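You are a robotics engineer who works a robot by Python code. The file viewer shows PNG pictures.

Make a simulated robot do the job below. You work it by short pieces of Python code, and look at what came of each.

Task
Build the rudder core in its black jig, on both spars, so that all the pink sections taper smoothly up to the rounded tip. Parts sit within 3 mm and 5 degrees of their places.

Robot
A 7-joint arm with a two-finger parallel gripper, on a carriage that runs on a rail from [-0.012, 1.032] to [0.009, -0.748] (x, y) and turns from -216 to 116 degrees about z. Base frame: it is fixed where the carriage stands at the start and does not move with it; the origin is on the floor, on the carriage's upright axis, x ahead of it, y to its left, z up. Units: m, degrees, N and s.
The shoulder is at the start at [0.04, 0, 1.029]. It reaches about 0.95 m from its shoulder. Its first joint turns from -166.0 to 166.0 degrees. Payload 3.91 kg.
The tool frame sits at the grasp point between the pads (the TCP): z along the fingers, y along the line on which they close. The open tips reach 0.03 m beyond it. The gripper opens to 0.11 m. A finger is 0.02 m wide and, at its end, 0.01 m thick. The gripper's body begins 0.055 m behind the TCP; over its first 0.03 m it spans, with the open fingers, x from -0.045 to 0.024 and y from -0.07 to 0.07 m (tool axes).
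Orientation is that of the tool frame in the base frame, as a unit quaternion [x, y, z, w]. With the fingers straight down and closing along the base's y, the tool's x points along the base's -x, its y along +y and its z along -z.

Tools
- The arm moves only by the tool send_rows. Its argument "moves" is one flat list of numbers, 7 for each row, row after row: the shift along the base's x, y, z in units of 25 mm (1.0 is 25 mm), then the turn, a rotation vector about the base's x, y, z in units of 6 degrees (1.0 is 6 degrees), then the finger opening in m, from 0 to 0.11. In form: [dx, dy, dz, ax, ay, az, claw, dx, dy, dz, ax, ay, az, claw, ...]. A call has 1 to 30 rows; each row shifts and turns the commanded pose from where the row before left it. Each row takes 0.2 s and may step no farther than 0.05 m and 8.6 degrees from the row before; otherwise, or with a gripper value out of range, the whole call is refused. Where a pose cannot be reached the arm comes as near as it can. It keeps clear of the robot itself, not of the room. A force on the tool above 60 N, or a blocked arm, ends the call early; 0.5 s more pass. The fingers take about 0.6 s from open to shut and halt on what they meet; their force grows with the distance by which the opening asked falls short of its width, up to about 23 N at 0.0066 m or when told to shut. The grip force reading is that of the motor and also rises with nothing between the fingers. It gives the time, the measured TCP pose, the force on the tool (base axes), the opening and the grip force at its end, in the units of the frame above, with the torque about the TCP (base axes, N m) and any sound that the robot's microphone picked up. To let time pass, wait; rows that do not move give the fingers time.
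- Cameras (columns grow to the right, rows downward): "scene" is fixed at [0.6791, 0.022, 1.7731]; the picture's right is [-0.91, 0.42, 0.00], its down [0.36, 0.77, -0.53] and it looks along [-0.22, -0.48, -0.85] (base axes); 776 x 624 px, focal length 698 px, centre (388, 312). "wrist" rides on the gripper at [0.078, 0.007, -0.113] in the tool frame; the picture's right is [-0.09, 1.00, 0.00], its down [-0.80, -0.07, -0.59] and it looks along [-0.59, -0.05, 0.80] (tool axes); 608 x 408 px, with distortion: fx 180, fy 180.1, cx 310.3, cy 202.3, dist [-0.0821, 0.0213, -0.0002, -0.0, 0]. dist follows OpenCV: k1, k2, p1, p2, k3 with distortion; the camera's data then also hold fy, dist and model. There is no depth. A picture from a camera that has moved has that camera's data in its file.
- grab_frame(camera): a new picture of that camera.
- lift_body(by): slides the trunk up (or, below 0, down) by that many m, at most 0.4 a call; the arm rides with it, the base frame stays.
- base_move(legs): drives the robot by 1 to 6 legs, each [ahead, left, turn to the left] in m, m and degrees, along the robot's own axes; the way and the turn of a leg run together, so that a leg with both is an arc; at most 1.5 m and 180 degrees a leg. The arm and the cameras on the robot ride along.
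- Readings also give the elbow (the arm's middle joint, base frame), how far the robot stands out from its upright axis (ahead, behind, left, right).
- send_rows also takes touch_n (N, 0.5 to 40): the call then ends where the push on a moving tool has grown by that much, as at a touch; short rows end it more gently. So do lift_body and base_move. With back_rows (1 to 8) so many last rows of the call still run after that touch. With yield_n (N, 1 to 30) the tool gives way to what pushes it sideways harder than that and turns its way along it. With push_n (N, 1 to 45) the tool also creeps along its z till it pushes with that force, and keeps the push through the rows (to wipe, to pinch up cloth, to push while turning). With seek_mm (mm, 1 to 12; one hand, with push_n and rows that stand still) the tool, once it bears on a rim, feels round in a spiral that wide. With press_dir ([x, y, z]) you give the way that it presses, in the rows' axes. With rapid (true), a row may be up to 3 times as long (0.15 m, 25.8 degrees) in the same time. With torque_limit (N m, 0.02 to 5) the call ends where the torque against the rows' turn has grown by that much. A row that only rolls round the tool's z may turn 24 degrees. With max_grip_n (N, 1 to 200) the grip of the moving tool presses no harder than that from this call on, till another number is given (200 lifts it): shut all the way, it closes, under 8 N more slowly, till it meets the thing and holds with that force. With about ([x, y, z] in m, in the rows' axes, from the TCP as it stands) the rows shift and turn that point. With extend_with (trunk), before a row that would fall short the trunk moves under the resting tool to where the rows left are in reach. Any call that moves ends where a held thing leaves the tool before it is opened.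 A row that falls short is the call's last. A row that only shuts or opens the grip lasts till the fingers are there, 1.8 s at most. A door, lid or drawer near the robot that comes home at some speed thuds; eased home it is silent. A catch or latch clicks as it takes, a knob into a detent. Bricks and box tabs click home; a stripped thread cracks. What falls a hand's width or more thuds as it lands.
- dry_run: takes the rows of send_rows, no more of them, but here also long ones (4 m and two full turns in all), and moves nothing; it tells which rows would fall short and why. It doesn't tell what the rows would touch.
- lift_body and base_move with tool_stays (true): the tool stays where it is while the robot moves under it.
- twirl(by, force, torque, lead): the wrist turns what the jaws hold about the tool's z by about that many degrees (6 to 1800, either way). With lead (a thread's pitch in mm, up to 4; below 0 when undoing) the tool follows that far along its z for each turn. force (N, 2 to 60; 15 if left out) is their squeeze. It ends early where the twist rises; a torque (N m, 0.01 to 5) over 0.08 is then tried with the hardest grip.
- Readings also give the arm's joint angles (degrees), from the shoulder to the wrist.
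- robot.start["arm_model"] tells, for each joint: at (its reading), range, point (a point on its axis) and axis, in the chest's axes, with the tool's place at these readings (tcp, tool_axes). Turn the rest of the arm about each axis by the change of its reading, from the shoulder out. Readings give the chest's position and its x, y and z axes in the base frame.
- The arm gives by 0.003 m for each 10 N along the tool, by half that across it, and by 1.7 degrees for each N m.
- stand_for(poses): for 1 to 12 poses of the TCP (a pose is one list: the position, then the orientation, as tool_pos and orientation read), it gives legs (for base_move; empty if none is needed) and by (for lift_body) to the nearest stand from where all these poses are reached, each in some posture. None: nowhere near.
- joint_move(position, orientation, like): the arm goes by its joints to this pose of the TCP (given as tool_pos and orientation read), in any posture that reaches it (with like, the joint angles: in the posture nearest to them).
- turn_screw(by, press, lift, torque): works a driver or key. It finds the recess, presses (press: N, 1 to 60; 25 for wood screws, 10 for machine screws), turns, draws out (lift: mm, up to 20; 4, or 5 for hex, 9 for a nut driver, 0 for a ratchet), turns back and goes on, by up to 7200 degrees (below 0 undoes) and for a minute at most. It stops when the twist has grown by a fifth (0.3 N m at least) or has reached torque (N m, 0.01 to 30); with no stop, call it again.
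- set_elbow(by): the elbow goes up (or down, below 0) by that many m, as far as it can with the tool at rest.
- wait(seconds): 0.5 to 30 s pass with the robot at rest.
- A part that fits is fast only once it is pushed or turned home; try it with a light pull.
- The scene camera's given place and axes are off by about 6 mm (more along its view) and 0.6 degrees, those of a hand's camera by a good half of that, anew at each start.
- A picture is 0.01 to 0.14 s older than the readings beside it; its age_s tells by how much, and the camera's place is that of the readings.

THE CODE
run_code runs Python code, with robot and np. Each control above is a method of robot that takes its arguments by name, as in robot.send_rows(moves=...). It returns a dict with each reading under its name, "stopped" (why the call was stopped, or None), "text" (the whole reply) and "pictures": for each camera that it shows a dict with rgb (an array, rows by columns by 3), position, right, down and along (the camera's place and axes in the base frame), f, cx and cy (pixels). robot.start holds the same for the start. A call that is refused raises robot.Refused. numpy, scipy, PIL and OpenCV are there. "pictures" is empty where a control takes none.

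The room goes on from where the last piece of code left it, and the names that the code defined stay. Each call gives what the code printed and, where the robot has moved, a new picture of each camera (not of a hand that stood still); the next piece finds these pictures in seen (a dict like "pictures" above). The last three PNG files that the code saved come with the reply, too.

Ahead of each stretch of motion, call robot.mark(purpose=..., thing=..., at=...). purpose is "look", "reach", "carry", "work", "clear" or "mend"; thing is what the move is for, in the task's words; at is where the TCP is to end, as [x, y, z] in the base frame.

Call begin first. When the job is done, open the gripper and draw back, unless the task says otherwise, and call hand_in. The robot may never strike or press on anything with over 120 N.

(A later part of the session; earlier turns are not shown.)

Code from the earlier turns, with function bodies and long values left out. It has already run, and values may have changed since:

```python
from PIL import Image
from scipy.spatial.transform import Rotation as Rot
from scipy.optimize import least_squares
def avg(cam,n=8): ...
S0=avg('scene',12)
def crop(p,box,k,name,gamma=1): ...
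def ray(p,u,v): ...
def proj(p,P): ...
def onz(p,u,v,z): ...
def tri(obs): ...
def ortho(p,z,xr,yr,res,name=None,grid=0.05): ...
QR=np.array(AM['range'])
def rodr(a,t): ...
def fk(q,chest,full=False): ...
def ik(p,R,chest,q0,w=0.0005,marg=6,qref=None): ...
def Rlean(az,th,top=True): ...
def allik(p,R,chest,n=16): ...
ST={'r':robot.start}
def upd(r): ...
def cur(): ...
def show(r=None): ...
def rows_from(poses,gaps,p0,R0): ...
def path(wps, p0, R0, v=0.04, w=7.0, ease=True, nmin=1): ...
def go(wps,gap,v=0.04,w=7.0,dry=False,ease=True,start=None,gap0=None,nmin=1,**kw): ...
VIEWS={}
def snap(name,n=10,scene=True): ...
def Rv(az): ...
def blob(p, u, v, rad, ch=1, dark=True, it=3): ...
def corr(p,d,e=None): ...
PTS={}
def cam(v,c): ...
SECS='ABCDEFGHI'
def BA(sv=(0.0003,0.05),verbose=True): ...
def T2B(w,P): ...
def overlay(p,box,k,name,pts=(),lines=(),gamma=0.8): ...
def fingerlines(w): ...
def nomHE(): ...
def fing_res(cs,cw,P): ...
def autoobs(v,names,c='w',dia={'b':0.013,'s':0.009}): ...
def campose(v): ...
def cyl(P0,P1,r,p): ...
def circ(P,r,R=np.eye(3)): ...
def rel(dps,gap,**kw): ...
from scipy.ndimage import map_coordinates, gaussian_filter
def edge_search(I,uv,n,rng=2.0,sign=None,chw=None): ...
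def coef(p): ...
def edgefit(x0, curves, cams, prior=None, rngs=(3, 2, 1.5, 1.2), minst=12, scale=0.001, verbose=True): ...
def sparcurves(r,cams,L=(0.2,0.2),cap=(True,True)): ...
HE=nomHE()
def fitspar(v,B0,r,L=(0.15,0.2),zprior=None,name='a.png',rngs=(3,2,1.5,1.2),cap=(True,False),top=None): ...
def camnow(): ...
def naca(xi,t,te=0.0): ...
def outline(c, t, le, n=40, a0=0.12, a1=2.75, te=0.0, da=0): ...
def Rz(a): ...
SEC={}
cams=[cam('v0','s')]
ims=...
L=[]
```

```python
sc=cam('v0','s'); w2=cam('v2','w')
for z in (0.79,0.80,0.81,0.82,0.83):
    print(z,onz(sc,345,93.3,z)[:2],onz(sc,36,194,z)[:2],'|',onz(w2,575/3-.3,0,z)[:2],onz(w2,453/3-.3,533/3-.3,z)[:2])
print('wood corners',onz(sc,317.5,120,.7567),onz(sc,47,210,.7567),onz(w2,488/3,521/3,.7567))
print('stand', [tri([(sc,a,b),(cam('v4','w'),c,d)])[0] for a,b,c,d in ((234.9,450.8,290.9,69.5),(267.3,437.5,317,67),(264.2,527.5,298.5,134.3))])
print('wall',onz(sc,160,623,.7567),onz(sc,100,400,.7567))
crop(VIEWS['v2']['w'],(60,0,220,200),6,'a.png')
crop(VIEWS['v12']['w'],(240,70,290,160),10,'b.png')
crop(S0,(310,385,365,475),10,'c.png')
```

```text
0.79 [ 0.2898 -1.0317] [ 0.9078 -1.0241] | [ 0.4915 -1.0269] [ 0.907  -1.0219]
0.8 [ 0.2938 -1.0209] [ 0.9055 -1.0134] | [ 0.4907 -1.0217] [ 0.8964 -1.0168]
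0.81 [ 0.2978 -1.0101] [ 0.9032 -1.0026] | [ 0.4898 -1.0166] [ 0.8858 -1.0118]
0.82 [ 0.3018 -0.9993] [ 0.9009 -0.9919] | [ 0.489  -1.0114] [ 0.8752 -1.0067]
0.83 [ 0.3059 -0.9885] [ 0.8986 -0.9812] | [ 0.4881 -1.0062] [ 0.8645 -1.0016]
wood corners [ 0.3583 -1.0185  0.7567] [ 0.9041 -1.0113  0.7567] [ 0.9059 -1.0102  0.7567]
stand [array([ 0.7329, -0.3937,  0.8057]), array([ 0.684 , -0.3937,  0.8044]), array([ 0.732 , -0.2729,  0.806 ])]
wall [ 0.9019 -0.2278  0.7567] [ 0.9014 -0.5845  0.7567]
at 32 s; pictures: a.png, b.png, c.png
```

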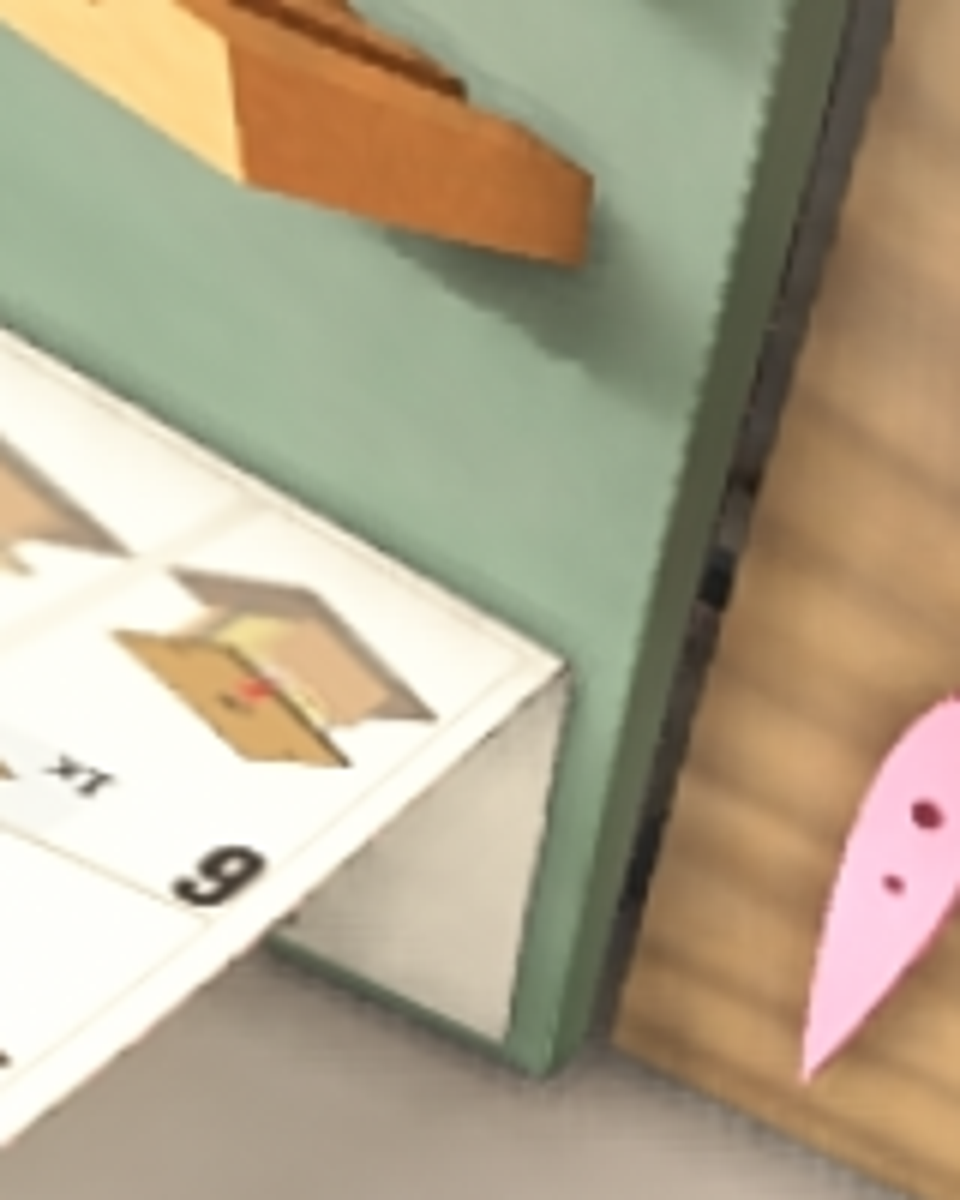

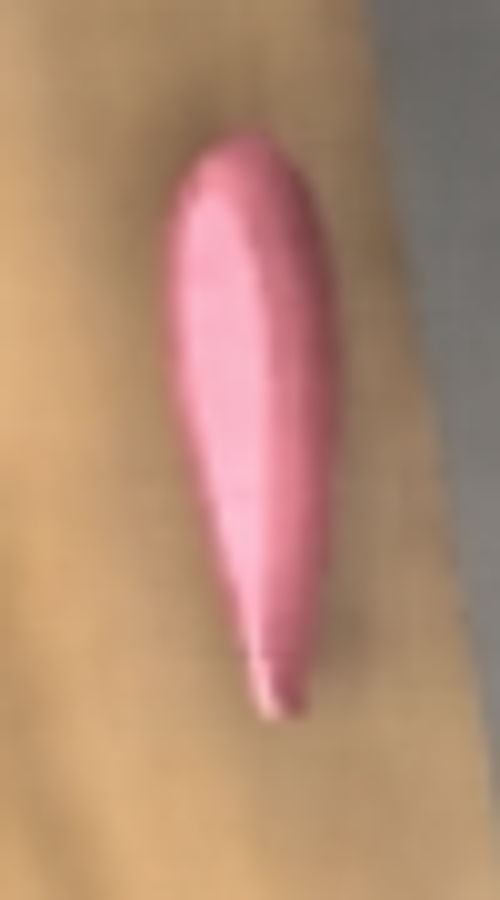

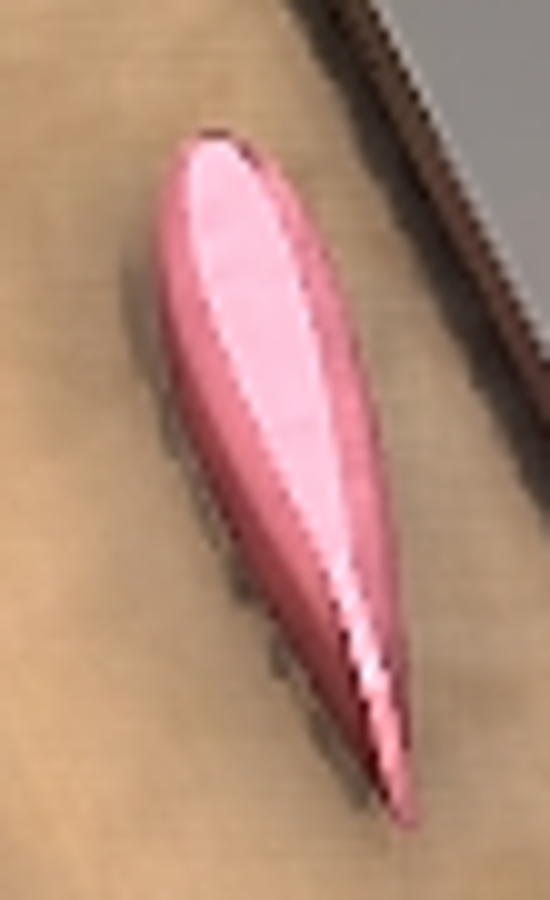

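```python
ZT=0.7567; TH=0.025; JZ=0.7915
def chest(): return np.array(ST['r']['chest position'])
def qnow(): return np.array(ST['r']['joint angles'])
def grasp(k,side,th=45,u=None,clear=0.0045,dyaw=0):
    S=SEC[k]; az=np.degrees(S['ang'])+(180 if side=='LE' else 0)+dyaw; R=Rlean(az,th)
    if u is None: u=-0.002 if side=='LE' else 0.034   # where the middle of the pads' end edge lies, from the big hole
    c=S['b']+u*np.array([np.cos(S['ang']),np.sin(S['ang']),0]); t=np.radians(th)
    c[2]=ZT+clear+0.01*np.sin(t)
    return c-0.03*R[:,2],R,az
def boxpts(lo,hi,st=0.008):
    g=[np.linspace(a,b,max(2,int((b-a)/st)+2)) for a,b in zip(lo,hi)]
    P=np.stack(np.meshgrid(*g,indexing='ij'),-1).reshape(-1,3)
    return P[((P==np.array(lo))|(P==np.array(hi))).any(1)]
def cylpts(r,z0,z1): 
    return np.array([[r*np.cos(a),r*np.sin(a),z] for a in np.linspace(0,2*np.pi,32,endpoint=False) for z in np.linspace(z0,z1,8)])
Hc=np.stack([HE['right'],HE['down'],HE['along']],1)
BODY=np.vstack([boxpts([-.024,-.07,-.085],[.024,.07,-.055]),boxpts([-.027,-.074,-.105],[.027,.074,-.075]),boxpts([-.046,-.02,-.1],[-.02,.02,-.055]),cylpts(0.046,-.2,-.1),
  boxpts([-.016,-.016,-.026],[.016,.016,0.002])@Hc.T+HE['position']])
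def fingerpts(g): 
    a=np.vstack([boxpts([-.01,g/2,0.008],[.01,g/2+.0105,.03],.005),boxpts([-.01,g/2,-.055],[.01,g/2+.016,.008],.005)]); return np.vstack([a,a*[1,-1,1]])
STACK={'n':0}
JANG=np.arctan2(*(PTS['Js']-PTS['Jb'])[1::-1])
def d_spars(P):
    o=[]
    for c,r in ((PTS['Jb'],.006),(PTS['Js'],.004)):
        dz=np.maximum(P[:,2]-1.0432,0); dr=np.maximum(np.linalg.norm(P[:,:2]-c[:2],axis=1)-r,0); o.append(np.hypot(dz,dr))
    return np.minimum(*o)
from scipy.spatial import cKDTree
def secpts(c,w,z):
    P=outline(c,w/c,c/4,n=30,a0=0.05,a1=np.pi); P[:,2]=z; return np.vstack([P,P*[1,0,1]])
def stacktree():
    L=[secpts(.219-.012*h/TH,.0475-.002*h/TH,h)@Rz(JANG).T+PTS['Jb'] for h in np.arange(0,STACK['n']*TH+1e-6,0.005)]
    return cKDTree(np.vstack(L))
def armpts(q,ch):
    p,R,pts,ax=fk(q,ch,True)
    return np.vstack([np.linspace(pts[1],pts[3],15),np.linspace(pts[3],pts[5],20)])
def check(poses,gap=0.07,held=None,qs=None,ch=None,label=''):
    ch=chest() if ch is None else ch; q=qnow(); tr=stacktree(); out=[]; Q=[]
    for i,(p,R) in enumerate(poses):
        if qs is None: q,e=ik(p,R,ch,q,marg=3)
        else: q,e=qs[i],0
        Q.append(q)
        B=BODY@R.T+p; F=fingerpts(gap)@R.T+p; A=armpts(q,ch)
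        H=held@R.T+p if held is not None else F
        out.append([min(d_spars(B).min(),tr.query(B)[0].min()),min(d_spars(F).min(),tr.query(F)[0].min()),min(d_spars(H).min(),tr.query(H)[0].min()),min(d_spars(A).min(),tr.query(A)[0].min())-.055,B[:,2].min(),H[:,2].min(),A[:,2].min()-.055,-max(B[:,0].max(),H[:,0].max()),min(B[:,1].min(),H[:,1].min()),-e])
    out=np.array(out); print(label,'min: body,fing,held,arm to core | zbody zheld zarm | -xmax ymin -ikerr'); print('  ',out.min(0).round(3),out.argmin(0),'n',len(poses),'J end',np.round(q))
    return out,np.array(Q)
pg,Rg,az=grasp('A','LE'); print(pg,az)
p0,R0=camnow()
pre=pg+[-0.015,0,0.035]
wps=[((p0[0],p0[1],1.075),R0),((0.505,-0.42,1.10),Rlean(98,4)),((0.58,-0.72,1.0),Rlean(150,30)),(pre+[-0.012,0.012,0.04],Rlean(az-2,44)),(pre,Rg)]
o,Q=check(path(wps,p0,R0),0.045); print(Q[::3].round())
go(wps,0.07,dry=True,start=(p0,R0));
```

```text
[ 0.6682 -0.9148  0.7895] 178.15184259177335
 min: body,fing,held,arm to core | zbody zheld zarm | -xmax ymin -ikerr
   [  0.065   0.018   0.018   0.16    0.831   0.796   0.913  -0.683  -0.988 -12.154] [ 0  0  0  0 19 19 19 19 19 19] n 20 J end [  75.   86.   63.   78.  -90.   20. -169.]
[[  -8.   21.   12.  108.   -5.   52.  -68.]
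 [  -2.   16.   10.  107.  -10.   57.  -85.]
 [   7.   16.    7.  111.  -19.   44. -106.]
 [  17.   22.    5.  113.  -29.   25. -127.]
 [  34.   33.   11.  109.  -37.    8. -145.]
 [  58.   52.   31.   95.  -49.    4. -165.]
 [  76.   86.   65.   80.  -90.   22. -169.]]
20 rows; would fall short: row 19, 20 (row 19: joint 7 at its end (1 is at the shoulder); short by 0.014 m and 1.0 degrees; another posture of the arm reaches the last pose; with extend_with the robot looks for a place from which the rows are in reach)
at 32 s; pictures: scene, wrist
```

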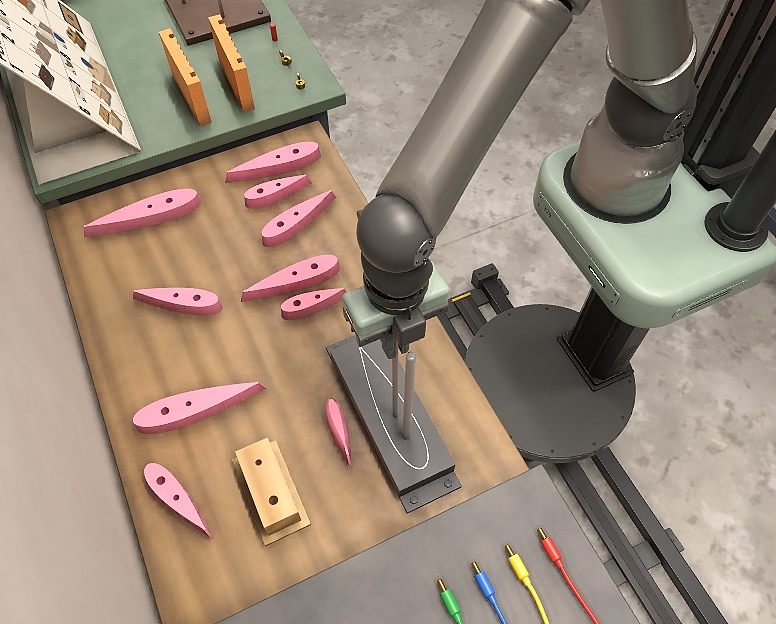

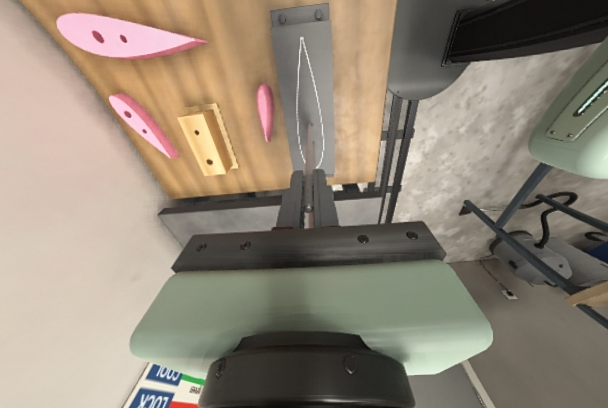

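```python
def bestq(p,R,qref,ch=None,seeds=()):
    ch=chest() if ch is None else ch; best=None
    W=np.array([1,1,1.3,1,.7,.7,.7])
    for q0 in [qref]+list(seeds):
        def f(q):
            pp,RR=fk(q,ch); lim=np.maximum(0,25-np.minimum(q-QR[:,0],QR[:,1]-q))
            return np.r_[(pp-p)*1000,Rot.from_matrix(RR@R.T).as_rotvec()*300,0.01*W*(q-qref),0.05*lim,0.008*q[2]]
        s=least_squares(f,np.clip(q0,QR[:,0]+3.1,QR[:,1]-3.1),bounds=(QR[:,0]+3,QR[:,1]-3),x_scale=50)
        if best is None or s.cost<best.cost: best=s
    return best.x,np.linalg.norm(best.fun[:6])
def jpath(qa,qb,n=30,ch=None):
    ch=chest() if ch is None else ch
    qs=[qa+(qb-qa)*t for t in np.linspace(0,1,n)]; return [fk(q,ch) for q in qs],qs
def heldpts(k,pg,Rg):
    S=SEC[k]; P=np.vstack([secpts(S['c'],S['c']*S['t'],0),secpts(S['c']+.012,S['c']*S['t']+.002,-TH)])@Rz(S['ang']).T+S['b']
    return (P-pg)@Rg
def placepose(k,pg,Rg,zbot):
    S=SEC[k]; Rr=Rz(JANG-S['ang']); tgt=np.r_[PTS['Jb'][:2],zbot+TH]
    return tgt+Rr@(pg-S['b']),Rr@Rg
pu=np.array([0.50,-0.39,1.11]); qu,e=ik(pu,R0,chest(),qnow()); print(qu.round())
qa,e=bestq(pre,Rg,qu,seeds=[np.array([37,74,-12,68,-85,-36,-118.])]); print(qa.round(),e)
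ps,qs=jpath(qu,qa); check(ps,0.07,qs=qs); print(np.array([p for p,R in ps])[::3].round(3))
pl=pg+[-0.02,0.01,0.10]; ql,e=bestq(pl,Rg,qa); print(ql.round(),e)
pp,Rp=placepose('A',pg,Rg,1.075); qp,e=bestq(pp,Rp,ql,seeds=[np.array([-46,38,-11,92,-29,81,-42.])]); print(pp,qp.round(),e)
ps,qs=jpath(ql,qp); check(ps,0.045,held=heldpts('A',pg,Rg),qs=qs); print(np.array([np.r_[p,(R@Rg.T)[2,2]] for p,R in ps])[::3].round(3))
```

```text
[ -4.  16.  11. 105.  -3.  60. -73.]
[  39.   66.   -4.   75.  -89.  -29. -118.] 0.0034303280195927327
 min: body,fing,held,arm to core | zbody zheld zarm | -xmax ymin -ikerr
   [ 0.106  0.054  0.054  0.204  0.831  0.796  0.914 -0.777 -0.988  0.   ] [ 2  1  1  4 29 29 29 18 29  0] n 30 J end [  39.   66.   -4.   75.  -89.  -29. -118.]
[[ 0.5   -0.39   1.11 ]
 [ 0.565 -0.454  1.086]
 [ 0.62  -0.522  1.065]
 [ 0.663 -0.592  1.044]
 [ 0.695 -0.659  1.023]
 [ 0.716 -0.722  0.999]
 [ 0.724 -0.779  0.971]
 [ 0.721 -0.828  0.938]
 [ 0.706 -0.868  0.899]
 [ 0.678 -0.899  0.855]]
[  39.   58.   -4.   81.  -94.  -29. -113.] 0.00032251340969241397
[ 0.497  -0.2931  1.1078] [-34.  34.   7.  87. -37.  92. -41.] 0.002978179395824675
 min: body,fing,held,arm to core | zbody zheld zarm | -xmax ymin -ikerr
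   [ 0.05   0.022  0.02   0.131  0.896  0.857  0.979 -0.914 -0.978  0.   ] [25 27 28 20  0  0  0  8  0  0] n 30 J end [-34.  34.   7.  87. -37.  92. -41.]
[[ 0.648 -0.905  0.889  1.   ]
 [ 0.698 -0.861  0.913  1.   ]
 [ 0.733 -0.807  0.936  1.   ]
 [ 0.753 -0.745  0.959  0.998]
 [ 0.757 -0.676  0.98   0.996]
 [ 0.745 -0.604  1.     0.993]
 [ 0.717 -0.53   1.02   0.991]
 [ 0.673 -0.458  1.04   0.992]
 [ 0.616 -0.389  1.062  0.995]
 [ 0.547 -0.328  1.088  0.999]]
at 32 s; pictures: none, as the robot has not moved
```

```python
def jac(q,ch):
    p,R,pts,ax=fk(q,ch,True)
    return p,R,np.vstack([np.cross(ax,p-pts).T,ax.T])*np.pi/180
def plan(wps,p0,R0,qa,qb,free=(1,None),v=0.04,w=6.5,ch=None,wpos=30,wrot=0.6,nmin=1):
    # follow the curve through wps; orientation and (slightly) position are free between waypoints free[0] and free[1]
    ch=chest() if ch is None else ch
    ps=path(wps,p0,R0,v,w,nmin=nmin); n=len(ps); P=np.array([p for p,R in ps])
    i0=int(np.argmin(np.linalg.norm(P-wps[free[0]][0],axis=1))) if free[0] is not None else -1
    i1=int(np.argmin(np.linalg.norm(P-wps[free[1]][0],axis=1)))
    wp=np.full(n,1000.); wr=np.full(n,300.); wp[i0+1:i1]=wpos*10; wr[i0+1:i1]=wrot*30
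    s=np.clip((np.arange(n)-i0)/(i1-i0),0,1); Q=qa+(qb-qa)*s[:,None]
    D=np.eye(n)-np.eye(n,k=-1); D2=(D@D)[1:]
    for it in range(40):
        H=np.zeros((7*n,7*n)); g=np.zeros(7*n)
        for i in range(n):
            p,R,J=jac(Q[i],ch); W=np.r_[[wp[i]]*3,[wr[i]]*3]
            e=np.r_[p-ps[i][0],Rot.from_matrix(R@ps[i][1].T).as_rotvec()]*W; J=J*W[:,None]
            lim=np.maximum(0,Q[i]-(QR[:,1]-15))-np.maximum(0,QR[:,0]+15-Q[i])
            H[7*i:7*i+7,7*i:7*i+7]+=J.T@J+np.diag((lim!=0)*0.1); g[7*i:7*i+7]+=J.T@e+0.1*lim
        X=Q-qa; A=0.02*D.T@D+0.05*D2.T@D2; A[-1,-1]+=0.003
        G=A@X; G[-1]-=0.003*(qb-qa)
        H+=np.kron(A,np.eye(7))+1e-4*np.eye(7*n); g+=G.ravel()
        st=np.linalg.solve(H,-g).reshape(n,7); m=np.abs(st).max(); Q=Q+st*min(1,10/m)
        if m<0.02: break
    out=[fk(q,ch) if i0<i<i1 else ps[i] for i,q in enumerate(Q)]
    return out,Q
def steps(ps,p0,R0):
    pp=[(p0,R0)]+list(ps)
    return np.array([[np.linalg.norm(pp[i+1][0]-pp[i][0]),np.degrees(Rot.from_matrix(pp[i+1][1]@pp[i][1].T).magnitude())] for i in range(len(ps))])
wps=[((p0[0],p0[1],1.075),R0),((0.505,-0.42,1.10),Rlean(98,4)),((0.59,-0.72,1.0),Rlean(150,35)),(pre+[-0.012,0.012,0.04],Rlean(az-2,44)),(pre,Rg)]
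ps,Q=plan(wps,p0,R0,qnow(),qa,free=(0,3),w=6)
print(Q.round()); print(steps(ps,p0,R0).max(0))
print([round(np.degrees(np.arccos(-R[2,2]))) for p,R in ps])
o,Q2=check(ps,0.045); print(Q2[::2].round())
print(robot.dry_run(moves=rows_from(ps,[0.07]*len(ps),p0,R0))['text'])
```

```text
[[  -7.   21.   13.  108.   -6.   52.  -67.]
 [  -6.   19.   14.  106.   -6.   56.  -69.]
 [  -2.   17.   14.  106.   -9.   58.  -74.]
 [   2.   16.   15.  107.  -12.   57.  -81.]
 [   5.   16.   15.  108.  -15.   55.  -87.]
 [   8.   16.   15.  109.  -19.   52.  -92.]
 [  11.   16.   16.  111.  -23.   48.  -97.]
 [  14.   17.   15.  112.  -27.   43. -101.]
 [  16.   18.   15.  113.  -32.   38. -104.]
 [  19.   19.   14.  114.  -37.   33. -107.]
 [  21.   21.   13.  114.  -43.   27. -109.]
 [  23.   24.   12.  114.  -49.   21. -110.]
 [  25.   26.   10.  114.  -55.   16. -112.]
 [  27.   29.    9.  112.  -62.   10. -113.]
 [  30.   33.    7.  110.  -68.    3. -114.]
 [  33.   37.    5.  106.  -74.   -3. -114.]
 [  35.   42.    3.  101.  -79.   -9. -115.]
 [  37.   48.    1.   96.  -84.  -15. -115.]
 [  39.   53.    0.   89.  -88.  -21. -116.]
 [  40.   59.   -1.   82.  -91.  -25. -117.]
 [  41.   64.   -1.   78.  -91.  -27. -118.]
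 [  41.   66.   -1.   75.  -91.  -27. -118.]]
[0.0433 5.9036]
[0, 1, 3, 6, 9, 12, 15, 18, 21, 24, 27, 30, 32, 35, 36, 38, 40, 41, 43, 44, 45, 45]
 min: body,fing,held,arm to core | zbody zheld zarm | -xmax ymin -ikerr
   [  0.064   0.018   0.018   0.159   0.831   0.796   0.913  -0.683  -0.988 -12.154] [ 0  0  0  0 21 21 21 21 21 21] n 22 J end [  75.   86.   63.   78.  -90.   20. -169.]
[[  -8.   21.   12.  108.   -5.   52.  -68.]
 [  -5.   17.   11.  106.   -8.   58.  -75.]
 [  -0.   15.    9.  108.  -13.   55.  -89.]
 [   4.   16.    7.  111.  -20.   47.  -99.]
 [   8.   17.    5.  113.  -27.   37. -108.]
 [  12.   21.    2.  114.  -35.   25. -115.]
 [  16.   26.   -0.  114.  -42.   13. -123.]
 [  27.   32.    3.  110.  -49.    2. -131.]
 [  45.   43.   16.  101.  -60.   -2. -139.]
 [  67.   63.   42.   89.  -68.    7. -161.]
 [  76.   86.   65.   80.  -90.   22. -169.]]
every row is in reach
at 32 s; pictures: scene, wrist
```

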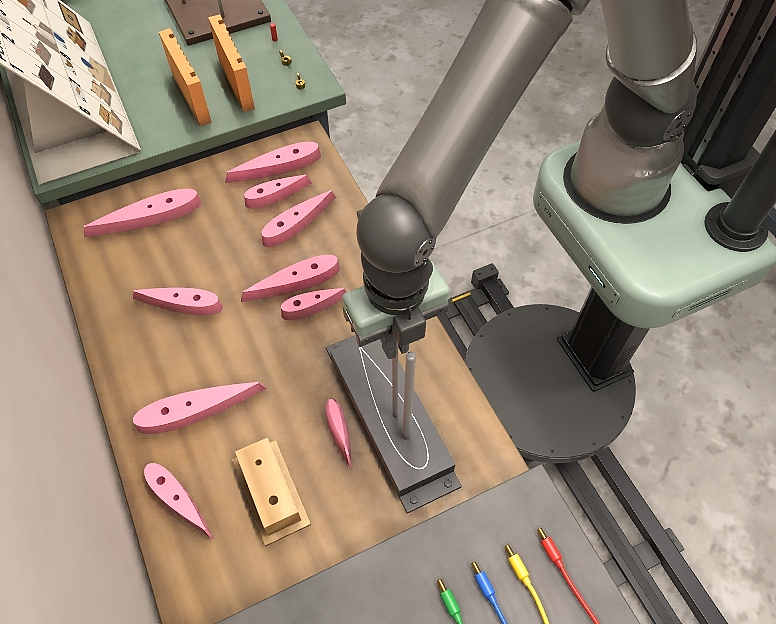

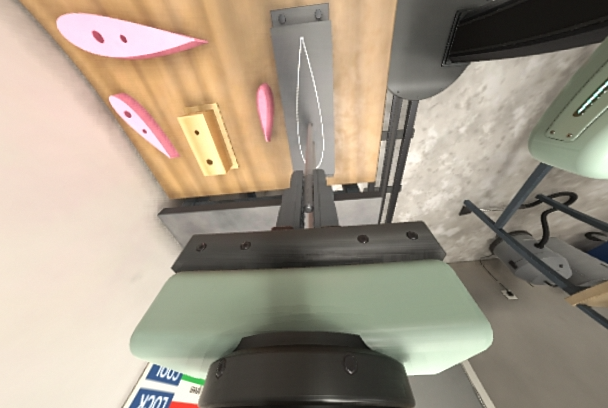

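```python
def jmove(p,R,q):
    r=upd(robot.joint_move(position=[float(x) for x in p],orientation=[float(x) for x in Rot.from_matrix(R).as_quat()],like=[float(x) for x in q])); show(r); return r
robot.mark(purpose='clear',thing='thin spar',at=[0.50,-0.375,1.10])
rel([(0,0,0)],0.03)
pu=np.array([0.50,-0.375,1.10])
go([((p0[0],p0[1],1.07),R0),(pu,R0)],0.068,gap0=0.03,start=(p0,R0),v=0.03)
snap('v13')
qa,e=bestq(pre,Rg,qnow(),seeds=[qa])
ps,qs=jpath(qnow(),qa); o,_=check(ps,0.068,qs=qs)
assert o[:,:4].min()>0.015
robot.mark(purpose='reach',thing='largest pink section',at=pg.tolist())
jmove(pre,Rg,qa)
w=snap('v14'); print(campose('v14')[0],pre)
crop(w,(180,30,440,250),5,'a.png')
crop(VIEWS['v14']['s'],(370,310,450,450),7,'b.png')
```

```text
stop: None | t 33.0 pos [0.4987, -0.3552, 1.0311] q [0.708, -0.706, -0.001, 0.0] F [0.1, -0.2, 0.4] T [0.01, -0.01, 0.0] gap 0.0303 grip 0.1 
   J [-8.3, 22.9, 11.7, 108.8, -5.8, 49.0, -67.0] elbow [0.2254, -0.4695, 1.442]
    {'mean force': [-0.06, 0.05, 0.14], "joints allow a turn about the tool's z of": [300.0, -150.0]}
stop: None | t 34.1 pos [0.4995, -0.3751, 1.0982] q [0.708, -0.706, -0.002, 0.0] F [-0.4, 0.1, -0.4] T [-0.05, 0.03, -0.01] gap 0.0682 grip 0.2 
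   J [-5.3, 17.0, 12.0, 105.3, -3.9, 58.2, -71.1] elbow [0.1914, -0.4797, 1.4609]
    {"joints allow a turn about the tool's z of": [300.0, -110.0]}
 min: body,fing,held,arm to core | zbody zheld zarm | -xmax ymin -ikerr
   [ 0.092  0.036  0.036  0.19   0.831  0.796  0.914 -0.778 -0.988  0.   ] [ 2  1  1  4 29 29 29 18 29  0] n 30 J end [  39.   66.   -4.   75.  -89.  -29. -118.]
stop: None | t 36.7 pos [0.6531, -0.9153, 0.8241] q [0.925, -0.015, 0.381, 0.004] F [-0.2, -0.2, 0.0] T [-0.01, 0.02, 0.06] gap 0.0682 grip 0.1 
   J [38.0, 66.5, -6.0, 75.2, -87.8, -30.3, -117.9] elbow [0.3302, -0.7303, 1.2276]
[ 0.654  -0.9155  0.8243] [ 0.6532 -0.9148  0.8245]
at 37 s; pictures: scene, wrist, a.png, b.png
```

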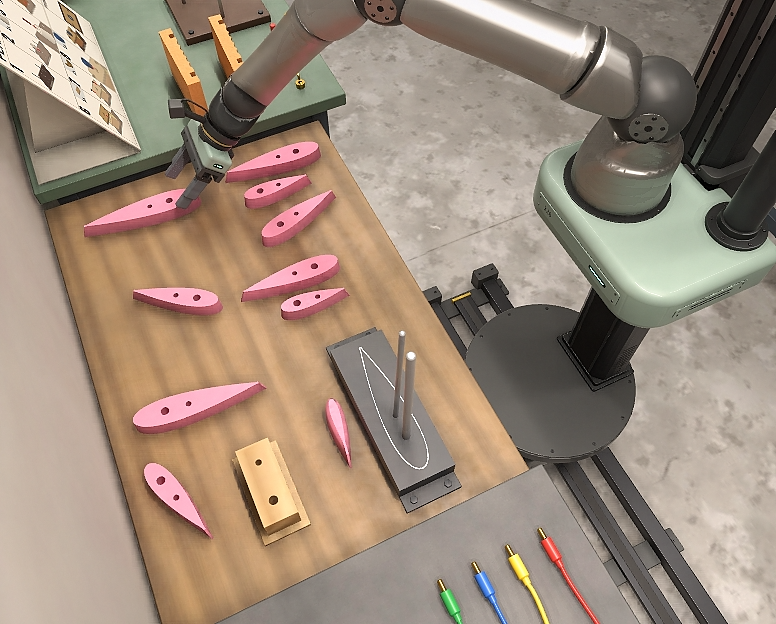

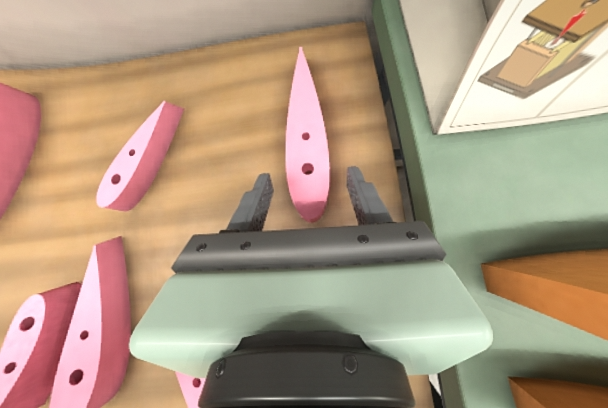

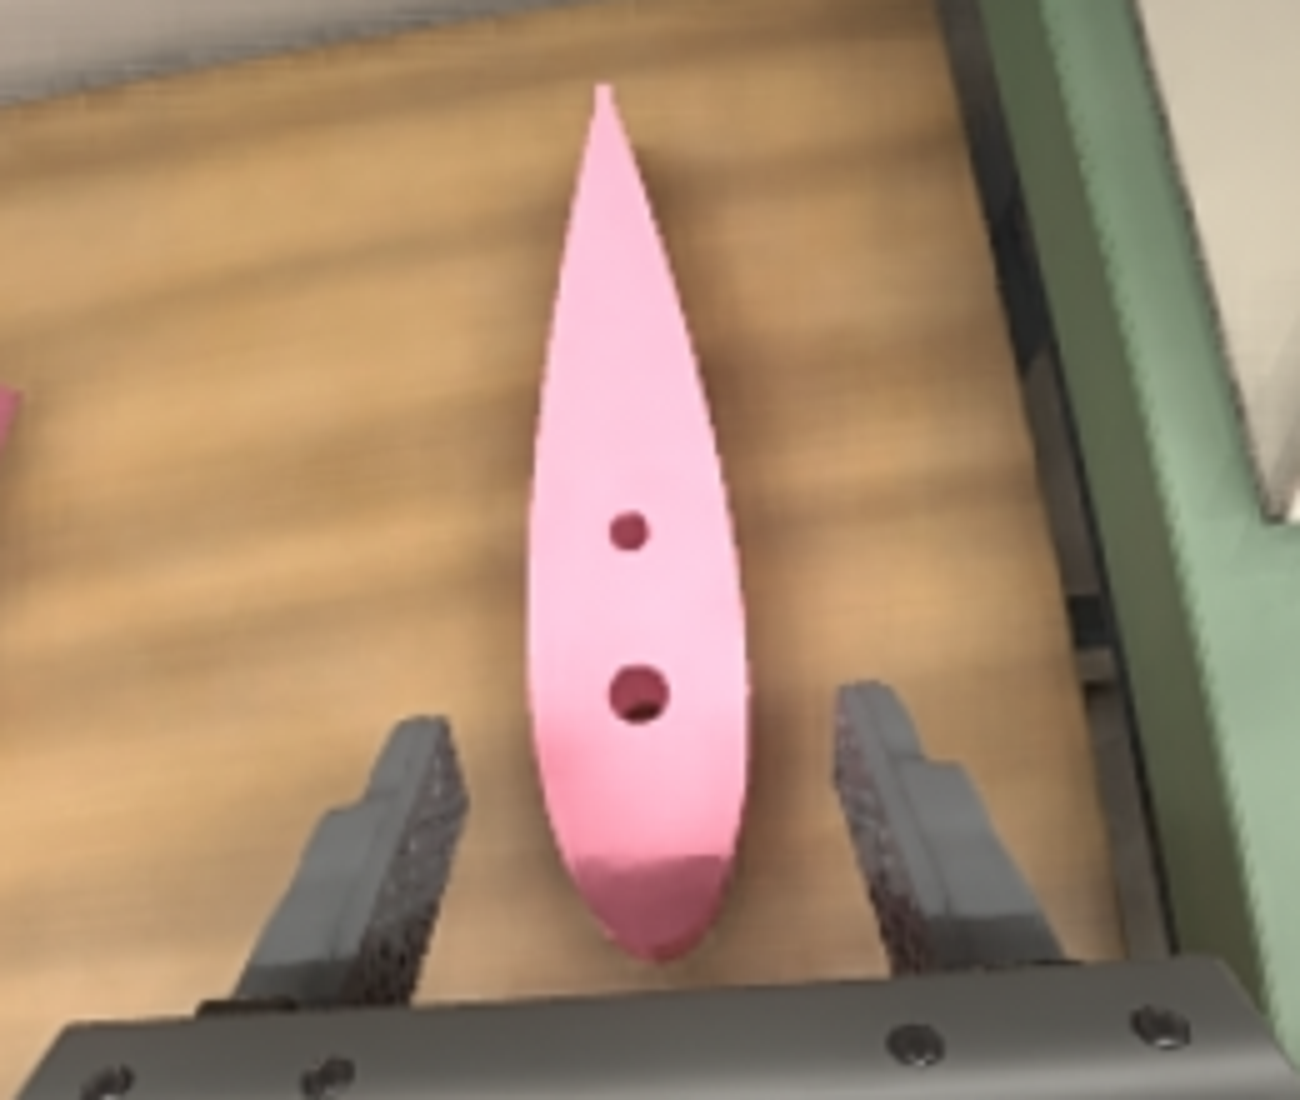

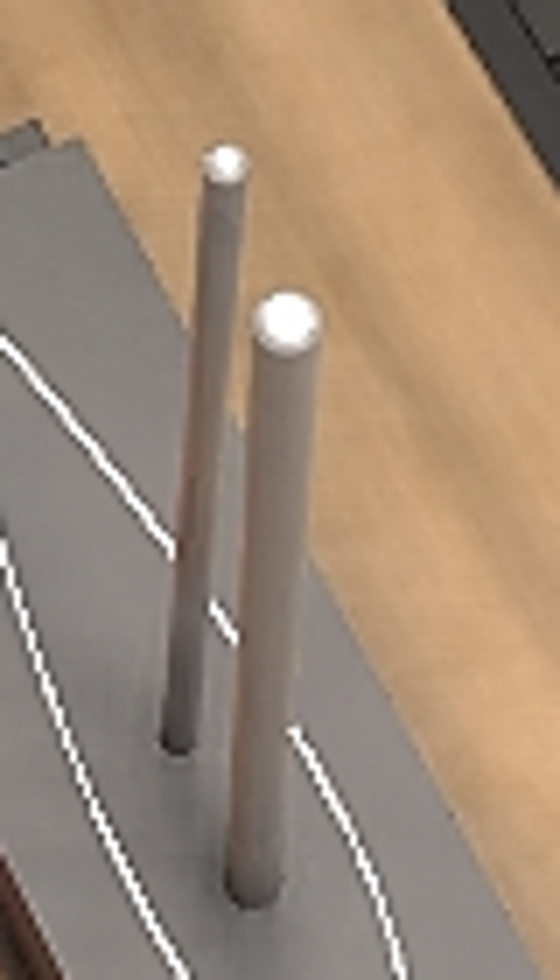

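```python
autoobs('v14',['Ab','As','Fb','Fs','Db','Ds','Ib','Is'])
sd=BA(sv=(0.0006,0.06)); HE=nomHE()
sc=cam('v0','s')
def tips(p,ztop=None):
    ztop=ZS if ztop is None else ztop; o=[]
    for n,rad in (('Jb',5),('Js',3.6)):
        uv=proj(sc,np.r_[PTS[n][:2],ztop])[0]
        I=p['rgb'].mean(2); u0,v0=np.round(uv).astype(int); W=gaussian_filter(I,1.2)[v0-5:v0+6,u0-5:u0+6]; j=np.unravel_index(W.argmax(),W.shape)
        b=blob(p,u0-5+j[1],v0-5+j[0],rad,2,False); o.append(onz(sc,b[0],b[1],ztop))
    return np.array(o)
ZS=PTS['thick0'][2]; ZT=np.mean([PTS[k+'b'][2] for k in SECS])-TH; JZ=PTS['Jb'][2]; print(ZS,ZT,JZ)
tp=tips(VIEWS['v14']['s']); print(tp,(tp[:,:2]-[PTS['Jb'][:2],PTS['Js'][:2]])*1000,np.linalg.norm(tp[0]-tp[1]))
pc,Rc=campose('v14')
overlay(cam('v14','s'),(150,80,260,220),7,'a.png',pts=[(BODY@Rc.T+pc)[-150:]],gamma=0.7)
p=cam('v14','w')
overlay(p,(285,120,330,185),14,'b.png',lines=[circ(PTS['Ab'],0.0065),circ(PTS['As'],0.0045)],gamma=1);
```

```text
Ab [-1.12 -0.72]; As [-1.02 -1.08]; Fb [-1.71 -0.41]; Fs [-1.98 -0.92]; Db [-2.7   0.77]; Ds [-2.28  0.3 ]; Ib [-2.89  0.59]; Is [-3.  1.]; 
v0 s rms 0.05 []
v2 w rms 0.07 []
v3 w rms 0.06 []
v4 w rms 0.05 []
v5 w rms 0.05 []
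v6 w rms 0.07 []
v9 w rms 0.07 []
v8 w rms 0.04 []
v14 w rms 0.05 []
ztop 0.7822330978506407 spacing 0.036027452143646735 4.591255781734929e-05
s [-1.7406  4.8579  5.7001] [-0.137  -0.1875 -0.1894] sd [1.2543 1.5    1.385 ] [0.071  0.0677 0.0781]
w [ 1.5052 -1.8408 -0.1283] [-0.4018  0.2265 -0.1503] sd [0.3094 0.4718 0.6929] [0.0725 0.0798 0.0703]
{'v14': [-0.08, 0.16, -0.44, 0.01, 0.02, -0.02], 'v2': [0.01, -0.01, -0.1, -0.01, 0.01, 0.0], 'v3': [0.61, -0.15, 0.43, -0.02, -0.04, 0.03], 'v4': [-0.43, -0.09, -0.0, -0.01, -0.0, -0.03], 'v5': [0.01, -0.09, 0.26, 0.02, 0.02, -0.01], 'v6': [0.07, 0.15, -0.22, 0.01, 0.0, 0.04], 'v8': [-0.3, 0.25, -0.27, 0.01, 0.02, -0.01], 'v9': [0.13, -0.22, 0.42, -0.01, -0.02, 0.0]}
1.0429461199341834 0.7572178377159845 0.7920043511417085
[[ 0.4961 -0.3158  1.0429]
 [ 0.4925 -0.3475  1.0429]] [[-0.8015  0.3956]
 [-4.8386  4.6541]] 0.03189682311569607
at 37 s; pictures: a.png, b.png
```

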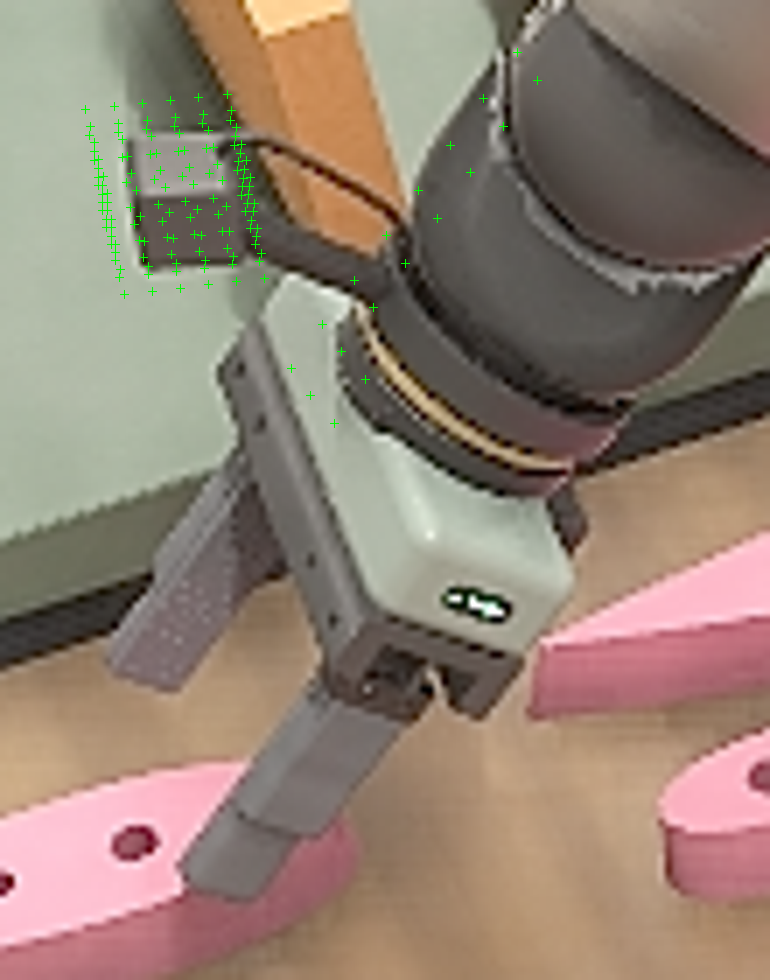

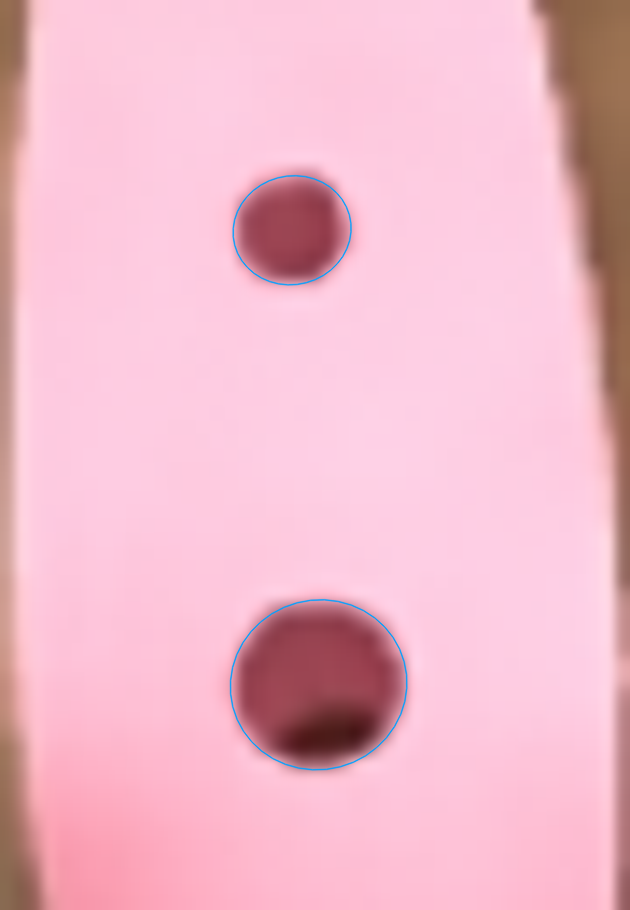

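```python
autoobs('v13',['Bb','Bs','Gb','Gs'])
sd=BA(sv=(0.0006,0.06),verbose=False); sc=cam('v0','s')
p=cam('v13','w'); tp=tips(VIEWS['v14']['s'])
overlay(p,(280,110,350,225),9,'a.png',pts=[tp],lines=cyl(PTS['Jb'],tp[0],.006,p)+cyl(PTS['Js'],tp[1],.004,p),gamma=1)
p=cam('v14','s')
overlay(p,(380,320,430,450),8,'b.png',pts=[tp],lines=cyl(PTS['Jb'],tp[0],.006,p)+cyl(PTS['Js'],tp[1],.004,p),gamma=1)
print(tips(VIEWS['v13']['s']),tp)
```

```text
Bb [0.03 0.99]; Bs [0.05 1.01]; Gb [0.08 0.71]; Gs [-0.01  0.56]; 
[[ 0.4961 -0.3159  1.0429]
 [ 0.4922 -0.3476  1.0429]] [[ 0.4961 -0.3158  1.0429]
 [ 0.4925 -0.3475  1.0429]]
at 37 s; pictures: a.png, b.png
```

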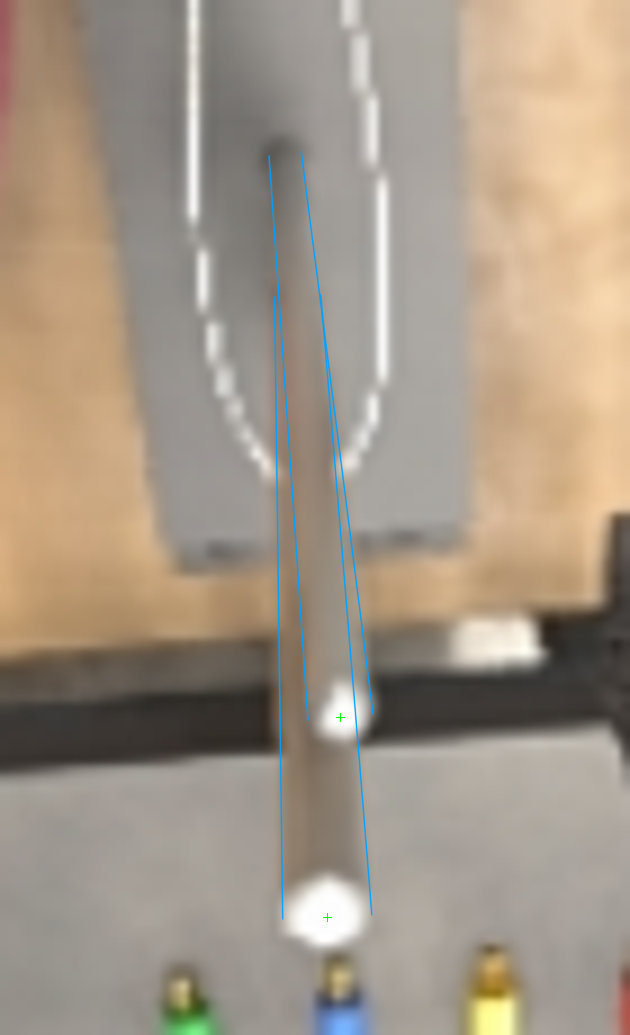

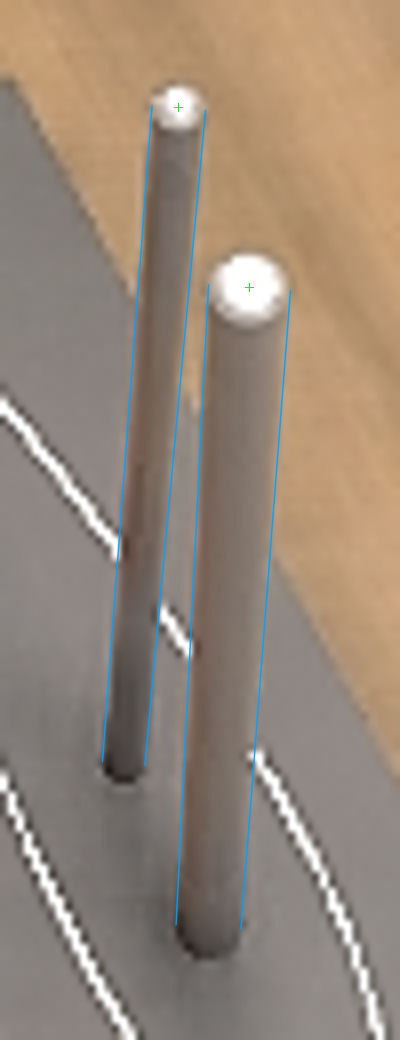

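```python
def refresh():
    global JANG
    for i,k in enumerate(SECS):
        b,s_=PTS[k+'b'],PTS[k+'s']; c=.207-.012*i
        SEC[k].update(b=b.copy(),ang=np.arctan2(*(s_-b)[1::-1]),c=c,t=(.0455-.002*i)/c,le=c/4)
    JANG=np.arctan2(*(PTS['Js']-PTS['Jb'])[1::-1])
refresh()
pg,Rg,az=grasp('A','LE'); p0,R0=campose('v14'); print(pg)
go([(pg,Rg)],0.062,gap0=0.068,start=(p0,R0),v=0.014)
pc,Rc=camnow(); print(pc-pg)
w=snap('v15'); crop(w,(200,30,420,250),5,'a.png')
```

```text
[ 0.6682 -0.914   0.79  ]
stop: None | t 37.9 pos [0.6684, -0.9136, 0.7893] q [0.923, -0.014, 0.385, 0.006] F [-0.4, 0.1, 0.0] T [-0.02, 0.01, -0.03] gap 0.062 grip 0.0 
   J [37.6, 71.7, -5.2, 70.2, -86.0, -29.4, -119.3] elbow [0.3404, -0.7321, 1.1929]
    {"joints allow a turn about the tool's z of": [290.0, -50.0]}
[-0.0007 -0.0001 -0.    ]
at 38 s; pictures: scene, wrist, a.png
```

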